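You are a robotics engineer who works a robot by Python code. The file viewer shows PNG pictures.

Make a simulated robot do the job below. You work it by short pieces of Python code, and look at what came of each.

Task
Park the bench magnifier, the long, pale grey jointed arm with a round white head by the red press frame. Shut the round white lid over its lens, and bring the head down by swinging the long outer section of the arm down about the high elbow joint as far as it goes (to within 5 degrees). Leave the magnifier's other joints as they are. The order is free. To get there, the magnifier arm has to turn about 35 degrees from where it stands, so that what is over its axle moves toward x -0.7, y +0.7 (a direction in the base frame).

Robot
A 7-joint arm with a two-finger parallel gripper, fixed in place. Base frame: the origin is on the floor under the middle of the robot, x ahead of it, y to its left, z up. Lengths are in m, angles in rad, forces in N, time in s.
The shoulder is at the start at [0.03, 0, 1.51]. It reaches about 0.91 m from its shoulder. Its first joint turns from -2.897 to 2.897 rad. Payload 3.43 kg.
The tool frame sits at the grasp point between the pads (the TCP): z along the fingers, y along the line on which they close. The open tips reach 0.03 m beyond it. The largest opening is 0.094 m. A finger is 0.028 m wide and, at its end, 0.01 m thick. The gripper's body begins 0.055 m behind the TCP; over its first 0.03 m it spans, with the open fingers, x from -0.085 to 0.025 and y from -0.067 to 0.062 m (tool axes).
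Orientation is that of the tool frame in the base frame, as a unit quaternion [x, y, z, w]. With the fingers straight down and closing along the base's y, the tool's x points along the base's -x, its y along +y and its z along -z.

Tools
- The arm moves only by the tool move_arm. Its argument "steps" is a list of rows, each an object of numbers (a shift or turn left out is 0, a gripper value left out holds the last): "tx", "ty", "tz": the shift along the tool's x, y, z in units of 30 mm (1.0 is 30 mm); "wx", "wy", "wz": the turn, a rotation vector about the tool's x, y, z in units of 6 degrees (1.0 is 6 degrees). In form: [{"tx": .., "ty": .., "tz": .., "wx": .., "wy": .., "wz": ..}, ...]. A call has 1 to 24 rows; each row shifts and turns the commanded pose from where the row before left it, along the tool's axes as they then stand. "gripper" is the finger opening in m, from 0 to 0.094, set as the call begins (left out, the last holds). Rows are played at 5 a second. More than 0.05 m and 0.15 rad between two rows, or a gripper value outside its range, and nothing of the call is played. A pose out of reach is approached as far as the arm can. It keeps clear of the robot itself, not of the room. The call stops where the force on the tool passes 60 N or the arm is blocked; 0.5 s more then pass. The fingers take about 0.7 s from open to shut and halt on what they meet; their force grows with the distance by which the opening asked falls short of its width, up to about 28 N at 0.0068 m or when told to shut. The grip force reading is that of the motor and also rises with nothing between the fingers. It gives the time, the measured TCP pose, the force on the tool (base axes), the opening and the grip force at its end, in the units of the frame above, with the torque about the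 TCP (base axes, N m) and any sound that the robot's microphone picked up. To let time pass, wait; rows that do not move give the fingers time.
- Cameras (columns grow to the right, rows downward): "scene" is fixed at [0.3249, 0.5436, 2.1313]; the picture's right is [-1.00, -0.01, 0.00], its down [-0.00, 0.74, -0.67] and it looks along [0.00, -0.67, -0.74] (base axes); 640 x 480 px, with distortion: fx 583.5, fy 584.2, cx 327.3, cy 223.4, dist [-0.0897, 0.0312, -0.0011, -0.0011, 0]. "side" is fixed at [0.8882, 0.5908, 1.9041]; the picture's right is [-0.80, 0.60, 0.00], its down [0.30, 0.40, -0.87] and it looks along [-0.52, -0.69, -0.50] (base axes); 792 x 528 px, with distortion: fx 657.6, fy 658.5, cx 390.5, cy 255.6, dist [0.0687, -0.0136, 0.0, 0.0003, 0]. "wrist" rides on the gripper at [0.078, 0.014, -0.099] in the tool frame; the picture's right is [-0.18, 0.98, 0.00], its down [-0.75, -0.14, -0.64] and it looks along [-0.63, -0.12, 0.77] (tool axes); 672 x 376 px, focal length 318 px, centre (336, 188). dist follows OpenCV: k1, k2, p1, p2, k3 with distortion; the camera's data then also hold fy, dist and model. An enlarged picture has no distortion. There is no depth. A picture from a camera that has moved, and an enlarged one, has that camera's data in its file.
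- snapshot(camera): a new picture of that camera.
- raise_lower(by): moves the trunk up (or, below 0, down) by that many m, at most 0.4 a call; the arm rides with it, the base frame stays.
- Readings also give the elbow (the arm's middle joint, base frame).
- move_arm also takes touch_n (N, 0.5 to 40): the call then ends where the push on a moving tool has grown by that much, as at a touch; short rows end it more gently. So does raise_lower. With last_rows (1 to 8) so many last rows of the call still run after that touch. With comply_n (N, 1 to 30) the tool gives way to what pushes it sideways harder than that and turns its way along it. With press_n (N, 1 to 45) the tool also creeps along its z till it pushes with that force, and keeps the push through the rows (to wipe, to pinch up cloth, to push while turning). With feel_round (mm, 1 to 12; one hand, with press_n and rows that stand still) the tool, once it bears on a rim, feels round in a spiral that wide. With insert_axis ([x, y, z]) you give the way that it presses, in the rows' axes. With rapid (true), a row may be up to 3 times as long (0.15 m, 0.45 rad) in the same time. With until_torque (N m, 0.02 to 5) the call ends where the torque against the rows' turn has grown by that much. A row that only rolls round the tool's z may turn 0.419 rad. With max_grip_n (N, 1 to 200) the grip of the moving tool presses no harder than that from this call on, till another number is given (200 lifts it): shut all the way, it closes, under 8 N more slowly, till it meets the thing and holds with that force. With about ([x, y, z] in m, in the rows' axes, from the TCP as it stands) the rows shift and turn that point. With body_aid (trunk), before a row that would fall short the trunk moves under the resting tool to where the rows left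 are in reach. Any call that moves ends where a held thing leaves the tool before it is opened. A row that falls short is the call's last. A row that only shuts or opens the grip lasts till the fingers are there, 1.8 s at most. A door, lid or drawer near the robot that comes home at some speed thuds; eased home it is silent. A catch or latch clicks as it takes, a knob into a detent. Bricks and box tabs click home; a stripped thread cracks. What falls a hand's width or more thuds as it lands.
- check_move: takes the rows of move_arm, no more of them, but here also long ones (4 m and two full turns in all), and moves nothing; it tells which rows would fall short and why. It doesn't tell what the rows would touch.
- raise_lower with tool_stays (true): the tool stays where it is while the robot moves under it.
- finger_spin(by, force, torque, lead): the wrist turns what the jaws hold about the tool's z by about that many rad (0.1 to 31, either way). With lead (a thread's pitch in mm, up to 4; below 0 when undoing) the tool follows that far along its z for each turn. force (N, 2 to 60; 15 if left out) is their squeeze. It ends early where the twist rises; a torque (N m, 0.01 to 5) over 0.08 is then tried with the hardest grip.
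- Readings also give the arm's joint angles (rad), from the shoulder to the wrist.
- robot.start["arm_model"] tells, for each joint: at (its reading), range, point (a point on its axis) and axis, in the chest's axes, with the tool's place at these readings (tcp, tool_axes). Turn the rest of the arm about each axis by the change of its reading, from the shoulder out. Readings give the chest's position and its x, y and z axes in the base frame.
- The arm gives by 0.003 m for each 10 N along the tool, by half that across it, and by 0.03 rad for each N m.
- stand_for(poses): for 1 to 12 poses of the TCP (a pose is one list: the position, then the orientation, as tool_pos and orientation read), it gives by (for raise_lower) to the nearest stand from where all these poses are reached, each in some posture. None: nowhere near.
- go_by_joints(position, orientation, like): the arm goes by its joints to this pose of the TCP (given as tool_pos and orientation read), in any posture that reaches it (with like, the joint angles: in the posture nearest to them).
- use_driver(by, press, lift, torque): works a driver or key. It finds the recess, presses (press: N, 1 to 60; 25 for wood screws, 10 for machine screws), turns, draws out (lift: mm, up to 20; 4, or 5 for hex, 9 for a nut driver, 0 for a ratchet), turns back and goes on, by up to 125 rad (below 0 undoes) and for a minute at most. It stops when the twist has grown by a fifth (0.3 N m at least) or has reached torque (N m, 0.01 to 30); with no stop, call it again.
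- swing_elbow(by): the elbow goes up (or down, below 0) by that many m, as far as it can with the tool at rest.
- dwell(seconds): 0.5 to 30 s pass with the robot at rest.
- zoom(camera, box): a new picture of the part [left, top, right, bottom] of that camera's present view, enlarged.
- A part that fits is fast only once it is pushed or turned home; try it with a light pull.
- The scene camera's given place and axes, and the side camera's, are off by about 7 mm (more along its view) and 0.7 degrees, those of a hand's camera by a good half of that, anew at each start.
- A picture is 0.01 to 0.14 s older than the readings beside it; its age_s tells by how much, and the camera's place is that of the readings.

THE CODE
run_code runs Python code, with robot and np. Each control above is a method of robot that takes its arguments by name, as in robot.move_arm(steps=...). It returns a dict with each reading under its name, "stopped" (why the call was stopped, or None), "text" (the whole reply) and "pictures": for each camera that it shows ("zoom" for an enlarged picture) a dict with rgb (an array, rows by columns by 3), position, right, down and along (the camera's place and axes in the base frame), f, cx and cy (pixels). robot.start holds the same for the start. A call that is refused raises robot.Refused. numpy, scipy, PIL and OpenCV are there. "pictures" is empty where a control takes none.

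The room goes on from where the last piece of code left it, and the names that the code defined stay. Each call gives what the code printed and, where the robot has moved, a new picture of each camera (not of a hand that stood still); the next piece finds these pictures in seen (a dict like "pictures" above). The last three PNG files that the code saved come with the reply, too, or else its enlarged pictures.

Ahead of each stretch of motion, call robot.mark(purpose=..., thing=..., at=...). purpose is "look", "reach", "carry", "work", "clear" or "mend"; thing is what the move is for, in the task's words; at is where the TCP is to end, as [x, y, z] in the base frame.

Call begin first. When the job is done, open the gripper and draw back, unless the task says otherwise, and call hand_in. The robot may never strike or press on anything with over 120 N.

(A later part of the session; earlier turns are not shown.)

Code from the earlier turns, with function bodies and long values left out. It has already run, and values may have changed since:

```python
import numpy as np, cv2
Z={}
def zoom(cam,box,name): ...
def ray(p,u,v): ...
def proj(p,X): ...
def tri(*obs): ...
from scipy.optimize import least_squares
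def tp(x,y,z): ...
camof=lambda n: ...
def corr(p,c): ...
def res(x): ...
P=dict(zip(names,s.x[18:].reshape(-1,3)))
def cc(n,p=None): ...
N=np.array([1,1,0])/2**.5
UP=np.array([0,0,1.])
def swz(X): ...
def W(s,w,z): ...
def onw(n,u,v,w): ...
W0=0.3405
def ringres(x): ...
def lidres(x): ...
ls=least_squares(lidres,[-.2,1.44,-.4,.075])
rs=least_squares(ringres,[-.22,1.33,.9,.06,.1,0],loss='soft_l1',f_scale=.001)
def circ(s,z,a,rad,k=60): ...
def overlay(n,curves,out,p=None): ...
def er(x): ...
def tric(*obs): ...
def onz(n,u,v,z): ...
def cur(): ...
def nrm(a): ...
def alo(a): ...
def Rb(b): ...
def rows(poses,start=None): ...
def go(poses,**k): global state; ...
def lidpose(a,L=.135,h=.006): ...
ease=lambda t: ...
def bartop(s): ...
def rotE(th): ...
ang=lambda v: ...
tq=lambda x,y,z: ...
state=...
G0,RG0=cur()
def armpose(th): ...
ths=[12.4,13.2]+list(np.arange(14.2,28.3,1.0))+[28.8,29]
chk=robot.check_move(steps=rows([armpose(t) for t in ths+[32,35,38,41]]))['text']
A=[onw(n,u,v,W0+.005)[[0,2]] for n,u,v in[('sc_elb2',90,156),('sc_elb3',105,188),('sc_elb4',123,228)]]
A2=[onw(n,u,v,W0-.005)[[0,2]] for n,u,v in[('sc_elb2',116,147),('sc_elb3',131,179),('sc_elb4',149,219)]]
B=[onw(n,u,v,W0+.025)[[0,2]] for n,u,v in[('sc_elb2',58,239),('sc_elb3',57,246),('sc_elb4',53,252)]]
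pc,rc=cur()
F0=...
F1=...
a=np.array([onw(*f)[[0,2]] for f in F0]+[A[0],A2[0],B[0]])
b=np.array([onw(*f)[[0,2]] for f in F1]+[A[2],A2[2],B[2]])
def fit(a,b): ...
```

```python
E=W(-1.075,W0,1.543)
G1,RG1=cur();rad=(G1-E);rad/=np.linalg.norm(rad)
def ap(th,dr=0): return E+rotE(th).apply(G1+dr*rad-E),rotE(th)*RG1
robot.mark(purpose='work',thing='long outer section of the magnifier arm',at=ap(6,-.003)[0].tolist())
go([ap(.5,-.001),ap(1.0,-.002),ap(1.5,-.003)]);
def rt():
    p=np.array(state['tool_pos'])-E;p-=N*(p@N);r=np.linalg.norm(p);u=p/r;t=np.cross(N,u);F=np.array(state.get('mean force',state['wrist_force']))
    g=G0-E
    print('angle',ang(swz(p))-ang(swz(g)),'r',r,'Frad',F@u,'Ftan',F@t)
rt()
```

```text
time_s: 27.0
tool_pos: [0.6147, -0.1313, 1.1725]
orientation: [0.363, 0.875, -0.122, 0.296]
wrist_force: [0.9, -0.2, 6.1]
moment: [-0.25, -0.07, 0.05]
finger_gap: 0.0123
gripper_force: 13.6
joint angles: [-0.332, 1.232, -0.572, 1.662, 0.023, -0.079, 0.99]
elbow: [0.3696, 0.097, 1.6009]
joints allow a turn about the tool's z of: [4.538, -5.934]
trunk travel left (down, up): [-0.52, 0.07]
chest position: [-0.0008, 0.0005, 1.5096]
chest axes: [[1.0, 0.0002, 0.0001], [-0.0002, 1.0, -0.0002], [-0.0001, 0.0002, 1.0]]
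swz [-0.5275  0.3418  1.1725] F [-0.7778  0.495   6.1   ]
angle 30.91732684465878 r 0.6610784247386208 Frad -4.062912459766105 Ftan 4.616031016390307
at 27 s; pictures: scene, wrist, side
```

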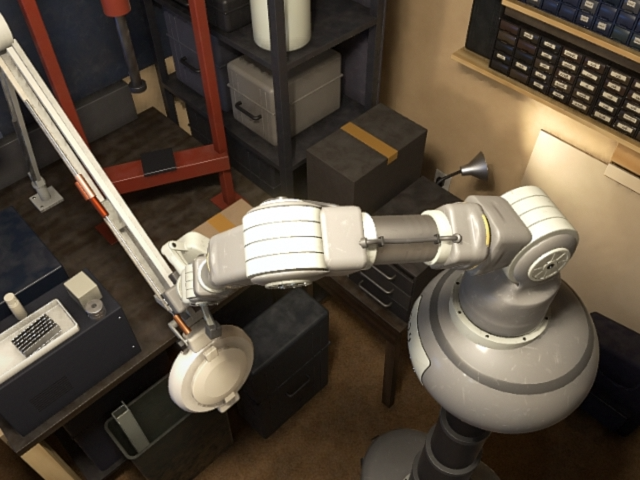

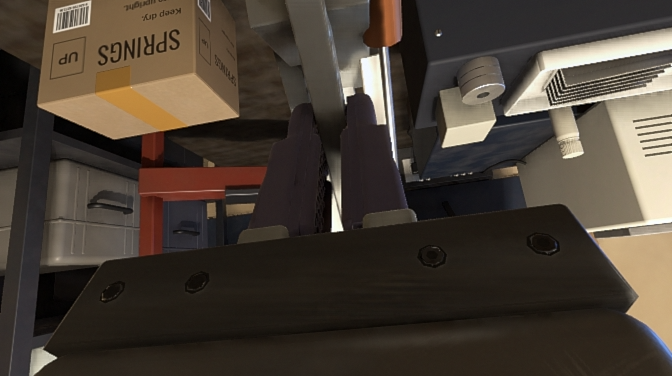

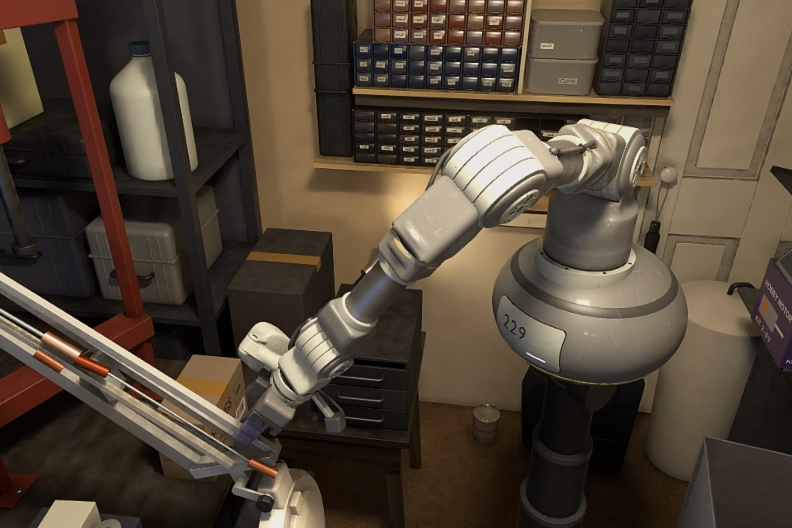

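```python
G1,RG1=cur();rad=(G1-E);rad-=N*(rad@N);rad/=np.linalg.norm(rad)
ths=np.arange(1,25)*.3
robot.mark(purpose='work',thing='long outer section of the magnifier arm',at=ap(4.1,-.001)[0].tolist())
go([ap(t,-.001*min(1,t/3)) for t in ths],touch_n=6);rt()
zoom('scene',[0,0,70,100],'sc_elb5');zoom('scene',[130,270,290,430],'sc_h5');zoom('side',[150,380,350,528],'sd_w5');
```

```text
time_s: 31.0
tool_pos: [0.6383, -0.1549, 1.1285]
orientation: [0.357, 0.863, -0.136, 0.331]
wrist_force: [-0.9, 1.7, 0.8]
moment: [-0.2, 0.16, 0.06]
finger_gap: 0.0123
gripper_force: 14.0
joint angles: [-0.337, 1.421, -0.648, 1.508, 0.105, -0.115, 1.026]
elbow: [0.3807, 0.1004, 1.5337]
joints allow a turn about the tool's z of: [4.538, -5.934]
trunk travel left (down, up): [-0.52, 0.07]
chest position: [-0.0007, 0.0005, 1.5095]
chest axes: [[1.0, -0.0002, 0.0001], [0.0002, 1.0, -0.0003], [-0.0001, 0.0003, 1.0]]
stopped in row 18: the force on the tool changed by as much as was asked; the commanded pose now lies on the row's line, as far along as the tool got
swz [-0.5609  0.3418  1.1285] F [1.8385 0.5657 0.8   ]
angle 35.70726333319634 r 0.6604033672688877 Frad 0.9291343500472606 Ftan 1.7767130774444855
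sc_elb5 {'position': array([0.3249, 0.5436, 2.1313]), 'right': array([-1.   , -0.005,  0.   ]), 'down': array([-0.0037,  0.7399, -0.6728]), 'along': array([ 0.0034, -0.6727, -0.7399]), 'f': 2659.8, 'cx': 1629.8, 'cy': 1052.0, 'age_s': 0.101} (480, 640, 3)
sc_h5 {'position': array([0.3249, 0.5436, 2.1313]), 'right': array([-1.   , -0.005,  0.   ]), 'down': array([-0.0037,  0.7399, -0.6728]), 'along': array([ 0.0034, -0.6727, -0.7399]), 'f': 1704.7, 'cx': 668.5, 'cy': -136.2, 'age_s': 0.101} (480, 640, 3)
sd_w5 {'position': array([0.8882, 0.5908, 1.9041]), 'right': array([-0.8009,  0.5988,  0.    ]), 'down': array([ 0.3002,  0.4015, -0.8653]), 'along': array([-0.5182, -0.693 , -0.5013]), 'f': 2357.9, 'cx': 894.3, 'cy': -440.8, 'age_s': 0.091} (524, 792, 3)
at 31 s; pictures: scene, wrist, side, sc_elb5.png, sc_h5.png, sd_w5.png
```

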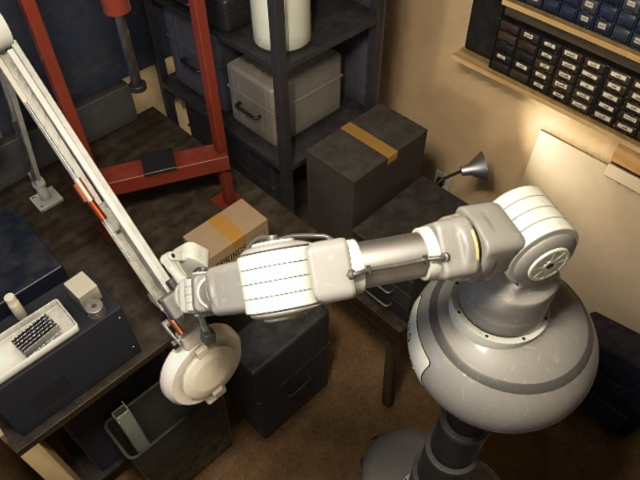

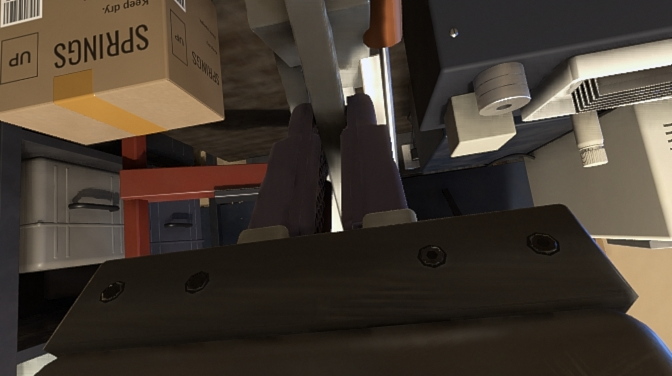

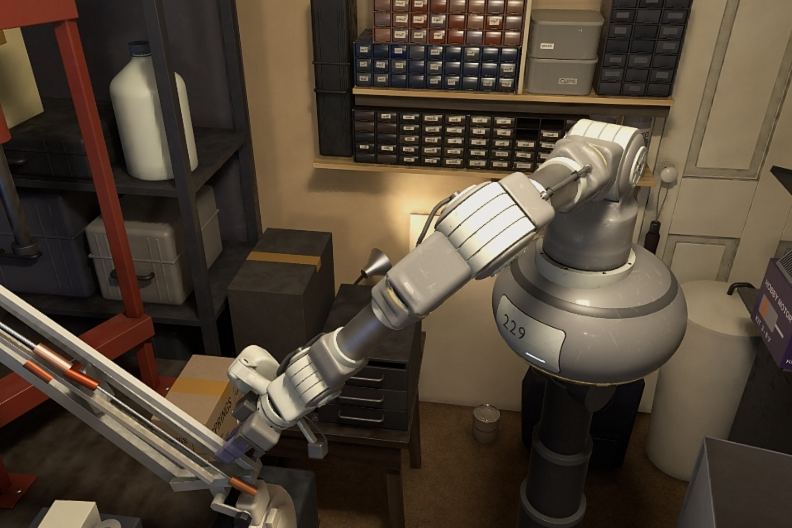

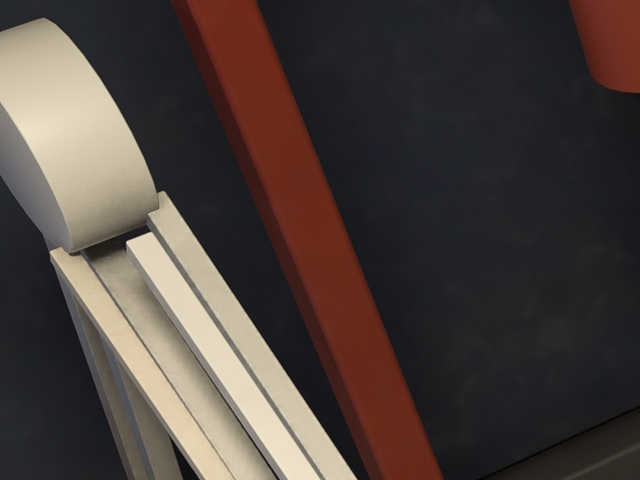

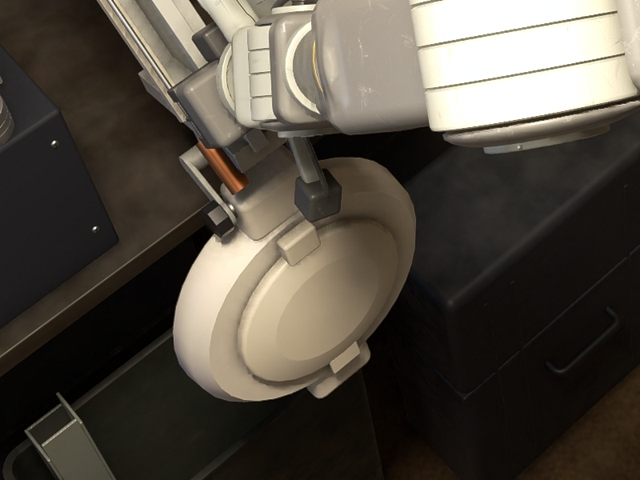

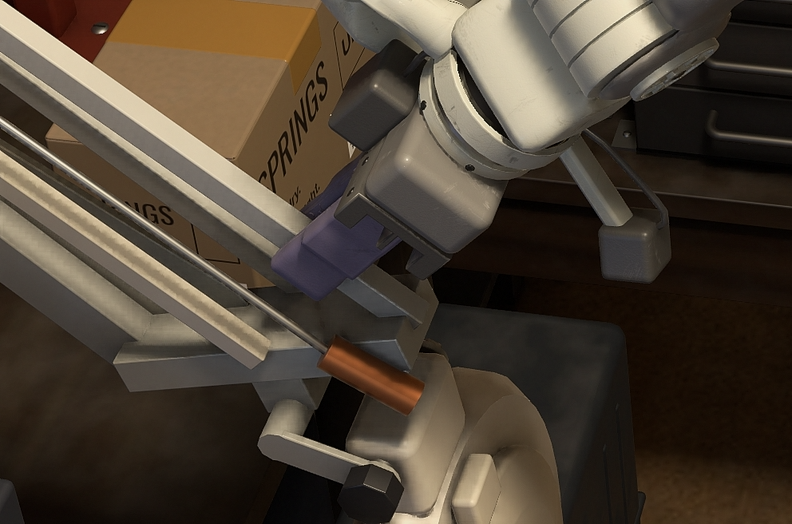

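```python
G1,RG1=cur();rad=(G1-E);rad-=N*(rad@N);rad/=np.linalg.norm(rad)
robot.mark(purpose='work',thing='long outer section of the magnifier arm',at=ap(.3)[0].tolist())
go([ap(t) for t in np.arange(1,21)*.15],touch_n=8);rt()
zoom('scene',[0,0,70,100],'sc_elb6');zoom('side',[150,380,350,528],'sd_w6');
```

```text
time_s: 32.4
tool_pos: [0.6385, -0.1548, 1.1282]
orientation: [0.357, 0.861, -0.139, 0.334]
wrist_force: [-0.5, 2.2, 2.7]
moment: [-0.14, 0.02, 0.06]
finger_gap: 0.0123
gripper_force: 14.2
joint angles: [-0.346, 1.428, -0.656, 1.506, 0.115, -0.117, 1.03]
elbow: [0.3812, 0.1044, 1.5324]
joints allow a turn about the tool's z of: [4.538, -5.934]
trunk travel left (down, up): [-0.52, 0.07]
chest position: [-0.0008, 0.0006, 1.5096]
chest axes: [[1.0, -0.0002, 0.0001], [0.0002, 1.0, -0.0003], [-0.0001, 0.0003, 1.0]]
stopped in row 4: the force on the tool changed by as much as was asked; the commanded pose now lies on the row's line, as far along as the tool got
swz [-0.5609  0.342   1.1282] F [1.9092 1.2021 2.7   ]
angle 35.73137140149824 r 0.6605366716103885 Frad -0.2097348619090154 Ftan 3.3001532218519807
sc_elb6 {'position': array([0.3249, 0.5436, 2.1313]), 'right': array([-1.   , -0.005,  0.   ]), 'down': array([-0.0037,  0.7399, -0.6728]), 'along': array([ 0.0034, -0.6727, -0.7399]), 'f': 2659.8, 'cx': 1629.8, 'cy': 1052.0, 'age_s': 0.107} (480, 640, 3)
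sd_w6 {'position': array([0.8882, 0.5908, 1.9041]), 'right': array([-0.8009,  0.5988,  0.    ]), 'down': array([ 0.3002,  0.4015, -0.8653]), 'along': array([-0.5182, -0.693 , -0.5013]), 'f': 2357.9, 'cx': 894.3, 'cy': -440.8, 'age_s': 0.097} (524, 792, 3)
at 32 s; pictures: scene, wrist, side, sc_elb6.png, sd_w6.png
```

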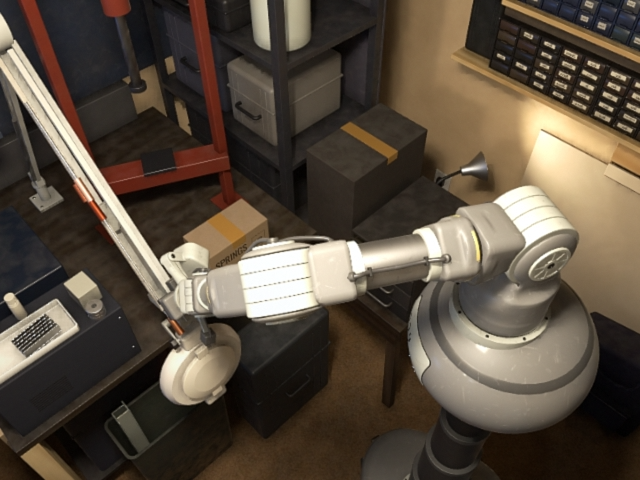

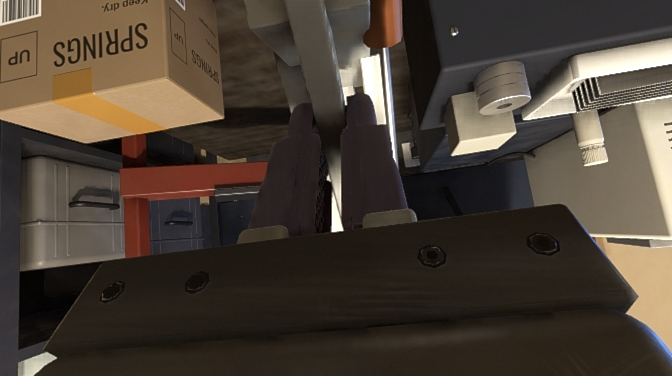

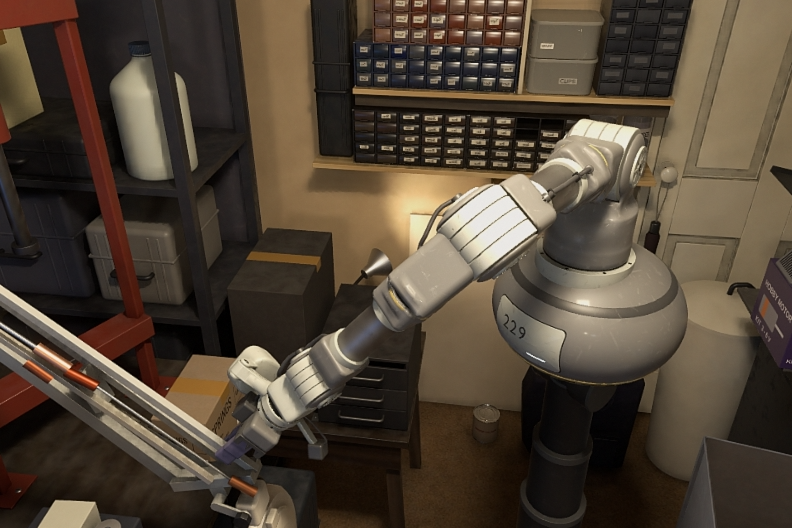

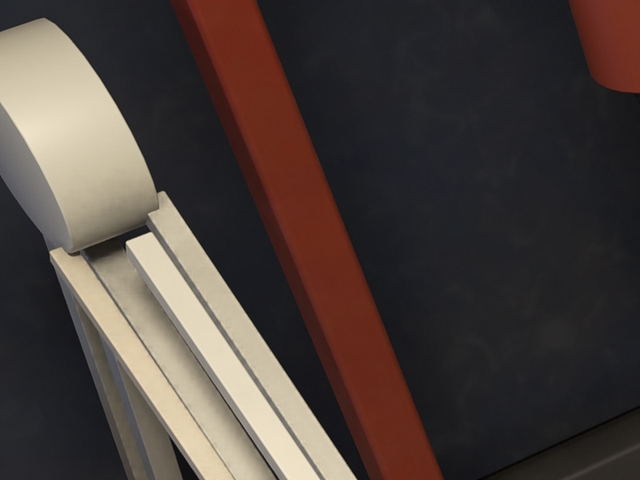

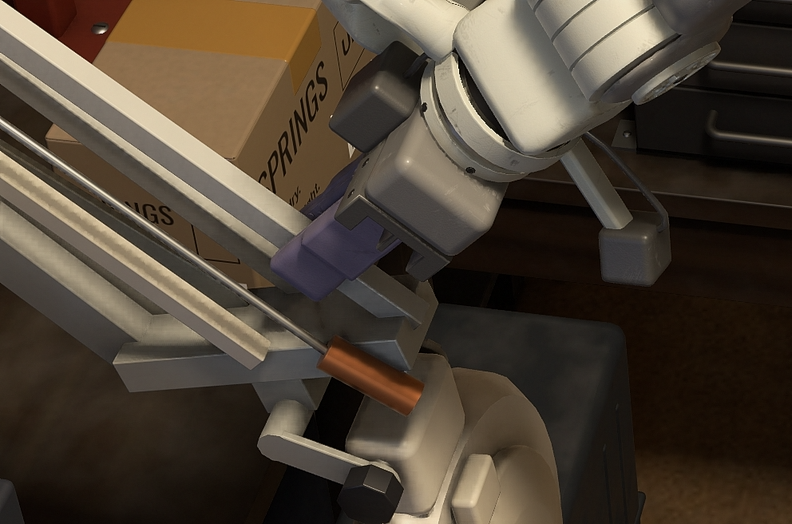

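```python
pc,rc=cur();back=-rc.apply([0,0,1])
ret=[(pc+back*.13*t+UP*.03*t*t,rc) for t in [ease((i+1)/7) for i in range(7)]]
chk=robot.check_move(steps=rows(ret))['text'];print(chk)
robot.mark(purpose='clear',thing='long outer section of the magnifier arm',at=ret[-1][0].tolist())
state=robot.move_arm(steps=[{}],gripper=0.03);print(state['finger_gap'],state['wrist_force'])
if 'every row is in reach' in chk and state['finger_gap']>.025:
    go(ret,gripper=0.094)
zoom('scene',[0,0,70,100],'sc_elb7');zoom('scene',[130,270,290,430],'sc_h7');zoom('side',[150,380,350,528],'sd_w7');
```

```text
every row is in reach
0.0298 [0.1, 0.9, 1.0]
time_s: 35.0
tool_pos: [0.5783, -0.0939, 1.2535]
orientation: [0.357, 0.861, -0.136, 0.337]
wrist_force: [0.3, -1.0, 0.3]
moment: [0.01, 0.0, 0.02]
finger_gap: 0.0939
gripper_force: 0.0
joint angles: [-0.585, 1.077, -0.733, 1.929, 0.117, -0.131, 0.981]
elbow: [0.3233, 0.1657, 1.6577]
joints allow a turn about the tool's z of: [4.538, -5.934]
trunk travel left (down, up): [-0.52, 0.07]
chest position: [-0.0003, 0.0004, 1.5096]
chest axes: [[1.0, 0.0, -0.0003], [0.0, 1.0, -0.0001], [0.0003, 0.0001, 1.0]]
swz [-0.4753  0.3425  1.2535] F [-0.9192 -0.495   0.3   ]
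sc_elb7 {'position': array([0.3249, 0.5436, 2.1313]), 'right': array([-1.   , -0.005,  0.   ]), 'down': array([-0.0037,  0.7399, -0.6728]), 'along': array([ 0.0034, -0.6727, -0.7399]), 'f': 2659.8, 'cx': 1629.8, 'cy': 1052.0, 'age_s': 0.116} (480, 640, 3)
sc_h7 {'position': array([0.3249, 0.5436, 2.1313]), 'right': array([-1.   , -0.005,  0.   ]), 'down': array([-0.0037,  0.7399, -0.6728]), 'along': array([ 0.0034, -0.6727, -0.7399]), 'f': 1704.7, 'cx': 668.5, 'cy': -136.2, 'age_s': 0.116} (480, 640, 3)
sd_w7 {'position': array([0.8882, 0.5908, 1.9041]), 'right': array([-0.8009,  0.5988,  0.    ]), 'down': array([ 0.3002,  0.4015, -0.8653]), 'along': array([-0.5182, -0.693 , -0.5013]), 'f': 2357.9, 'cx': 894.3, 'cy': -440.8, 'age_s': 0.106} (524, 792, 3)
at 35 s; pictures: scene, wrist, side, sc_elb7.png, sc_h7.png, sd_w7.png
```

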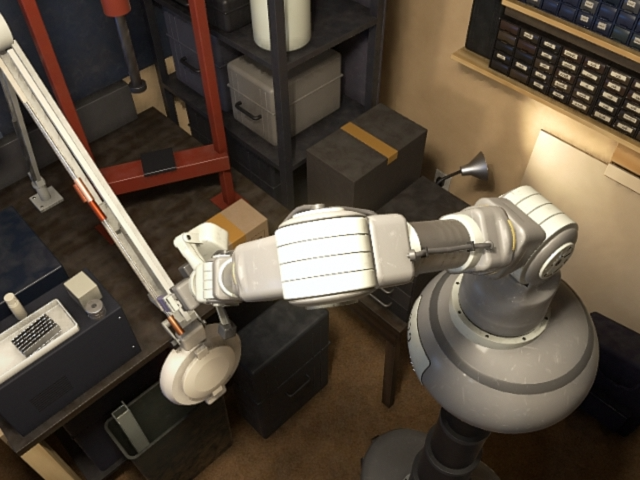

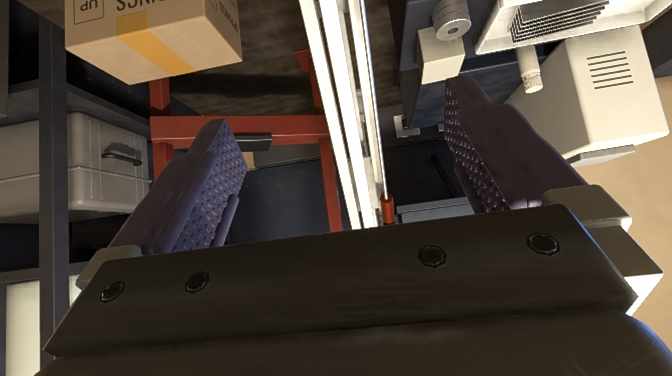

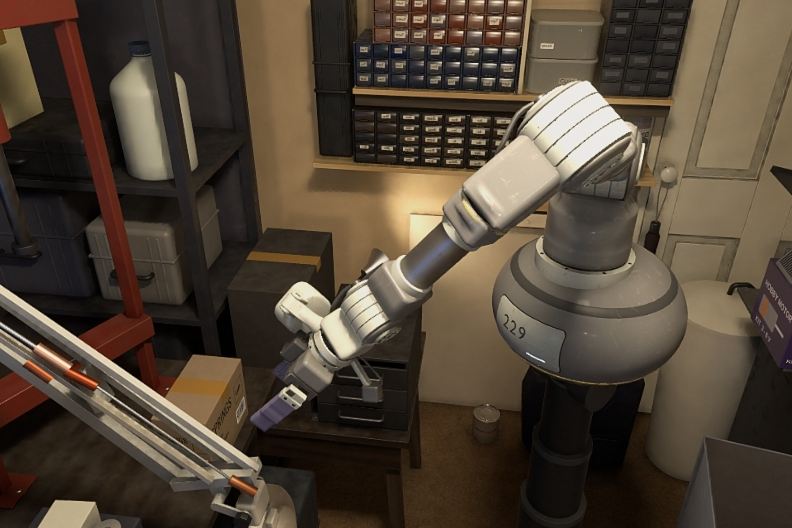

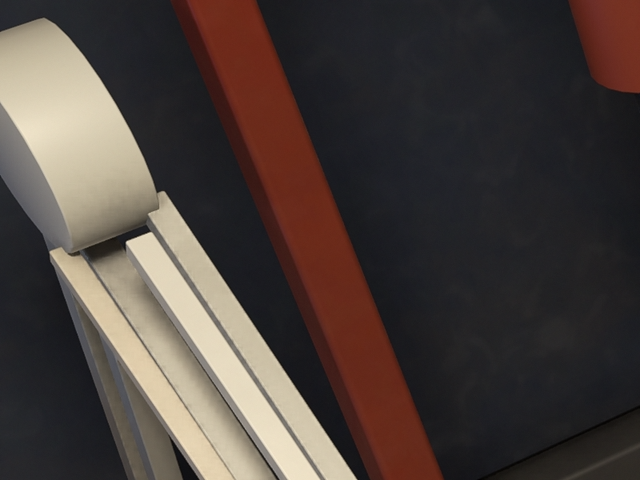

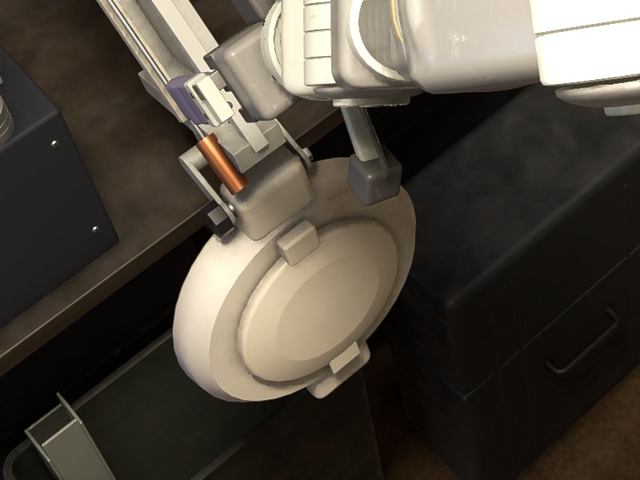

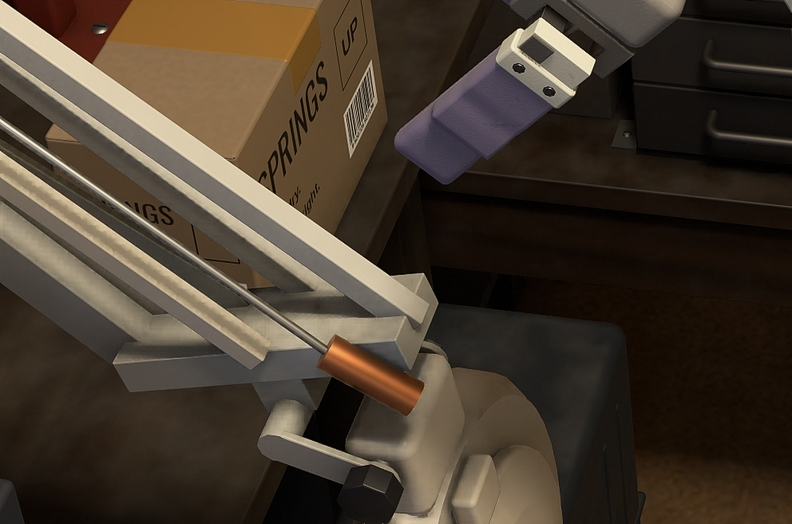

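```python
robot.dwell(seconds=2)
zoom('scene',[145,305,265,415],'sc_h8');zoom('side',[150,380,350,528],'sd_w8')
F2=[('sd_w8',130,392,.3603),('sd_w8',408,369,.360),('sd_w8',416,399,.3652),('sd_w8',254,367,.3656),('sd_w8',423,272,.321),('sd_w8',369,498,.3883)]
b2=np.array([onw(*f)[[0,2]] for f in F2]);fit(a[:6],b2)
print('shift',cv2.phaseCorrelate(Z['sd_w7']['rgb'][300:,100:560,1].astype(float),Z['sd_w8']['rgb'][300:,100:560,1].astype(float)))
Hh=W(-.2897,W0,1.4054);Ee=W(-1.0705,W0,1.5407)
shut=lambda X:Hh+rotE(69.1).apply(X-Hh)
cs=[circ(*rs.x[:3],rs.x[4]),shut(circ(*ls.x)),shut(P['tab_near'][None]),shut(P['tab_far'][None]),P['handle_near'][None],P['knob'][None]]
overlay('sc_h8',[Ee+rotE(35.6).apply(c-Ee) for c in cs],'o3.png')
```

```text
sc_h8 {'position': array([0.3249, 0.5436, 2.1313]), 'right': array([-1.   , -0.005,  0.   ]), 'down': array([-0.0037,  0.7399, -0.6728]), 'along': array([ 0.0034, -0.6727, -0.7399]), 'f': 2474.9, 'cx': 845.7, 'cy': -347.0, 'age_s': 0.116} (480, 640, 3)
sd_w8 {'position': array([0.8882, 0.5908, 1.9041]), 'right': array([-0.8009,  0.5988,  0.    ]), 'down': array([ 0.3002,  0.4015, -0.8653]), 'along': array([-0.5182, -0.693 , -0.5013]), 'f': 2357.9, 'cx': 894.3, 'cy': -440.8, 'age_s': 0.105} (524, 792, 3)
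[-1.0765  1.5435] 34.80196024656065 [ 0.0006  0.0005 -0.0006  0.0002  0.0006  0.0017 -0.0003 -0.001   0.0007
  0.0012 -0.0011 -0.0026]
shift ((0.0024095478724461827, 0.5063071208654151), 0.9753853213146083)
at 37 s; pictures: scene, wrist, side, sc_h8.png, sd_w8.png, o3.png
```

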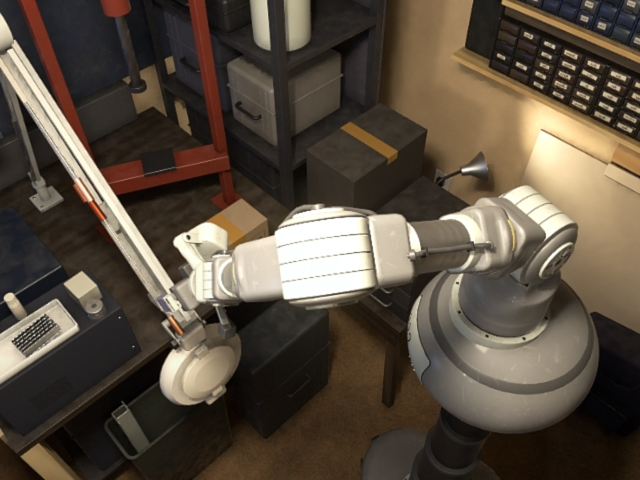

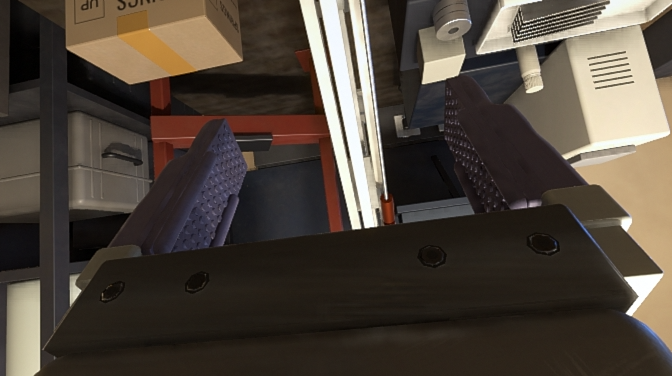

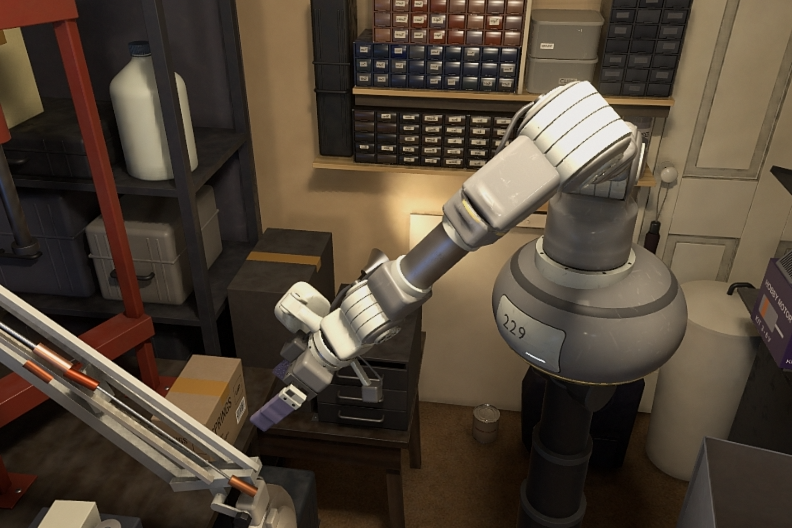

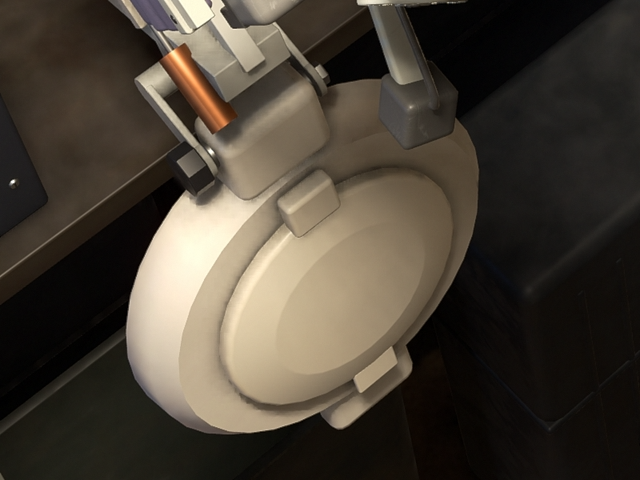

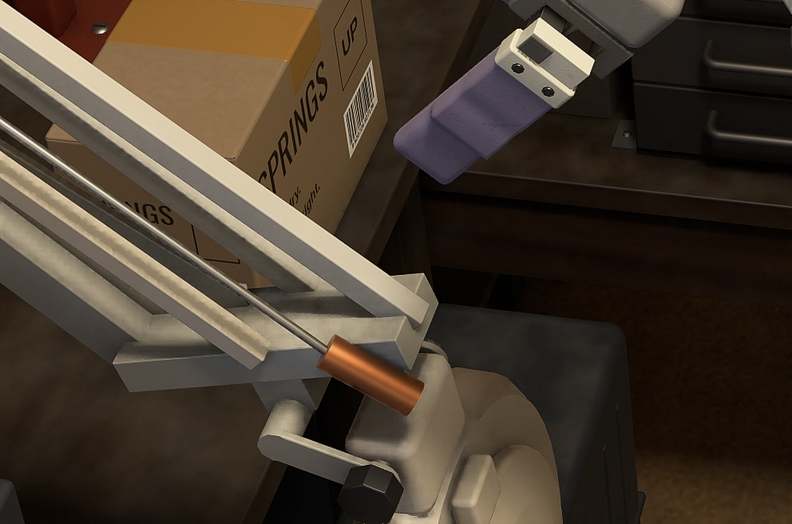

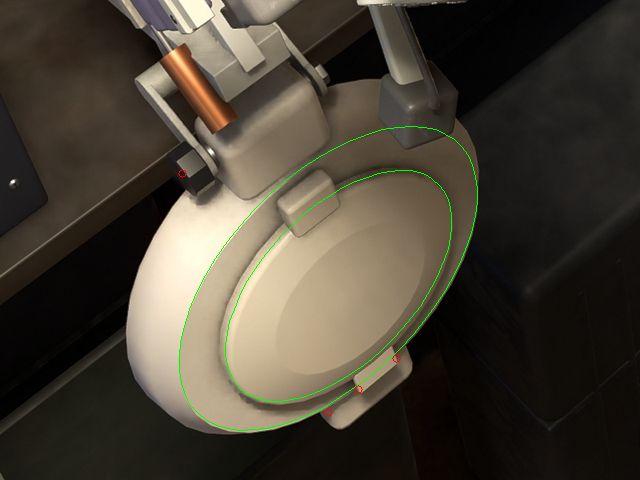

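Request:
hand_in()

```text
Handed in.
```

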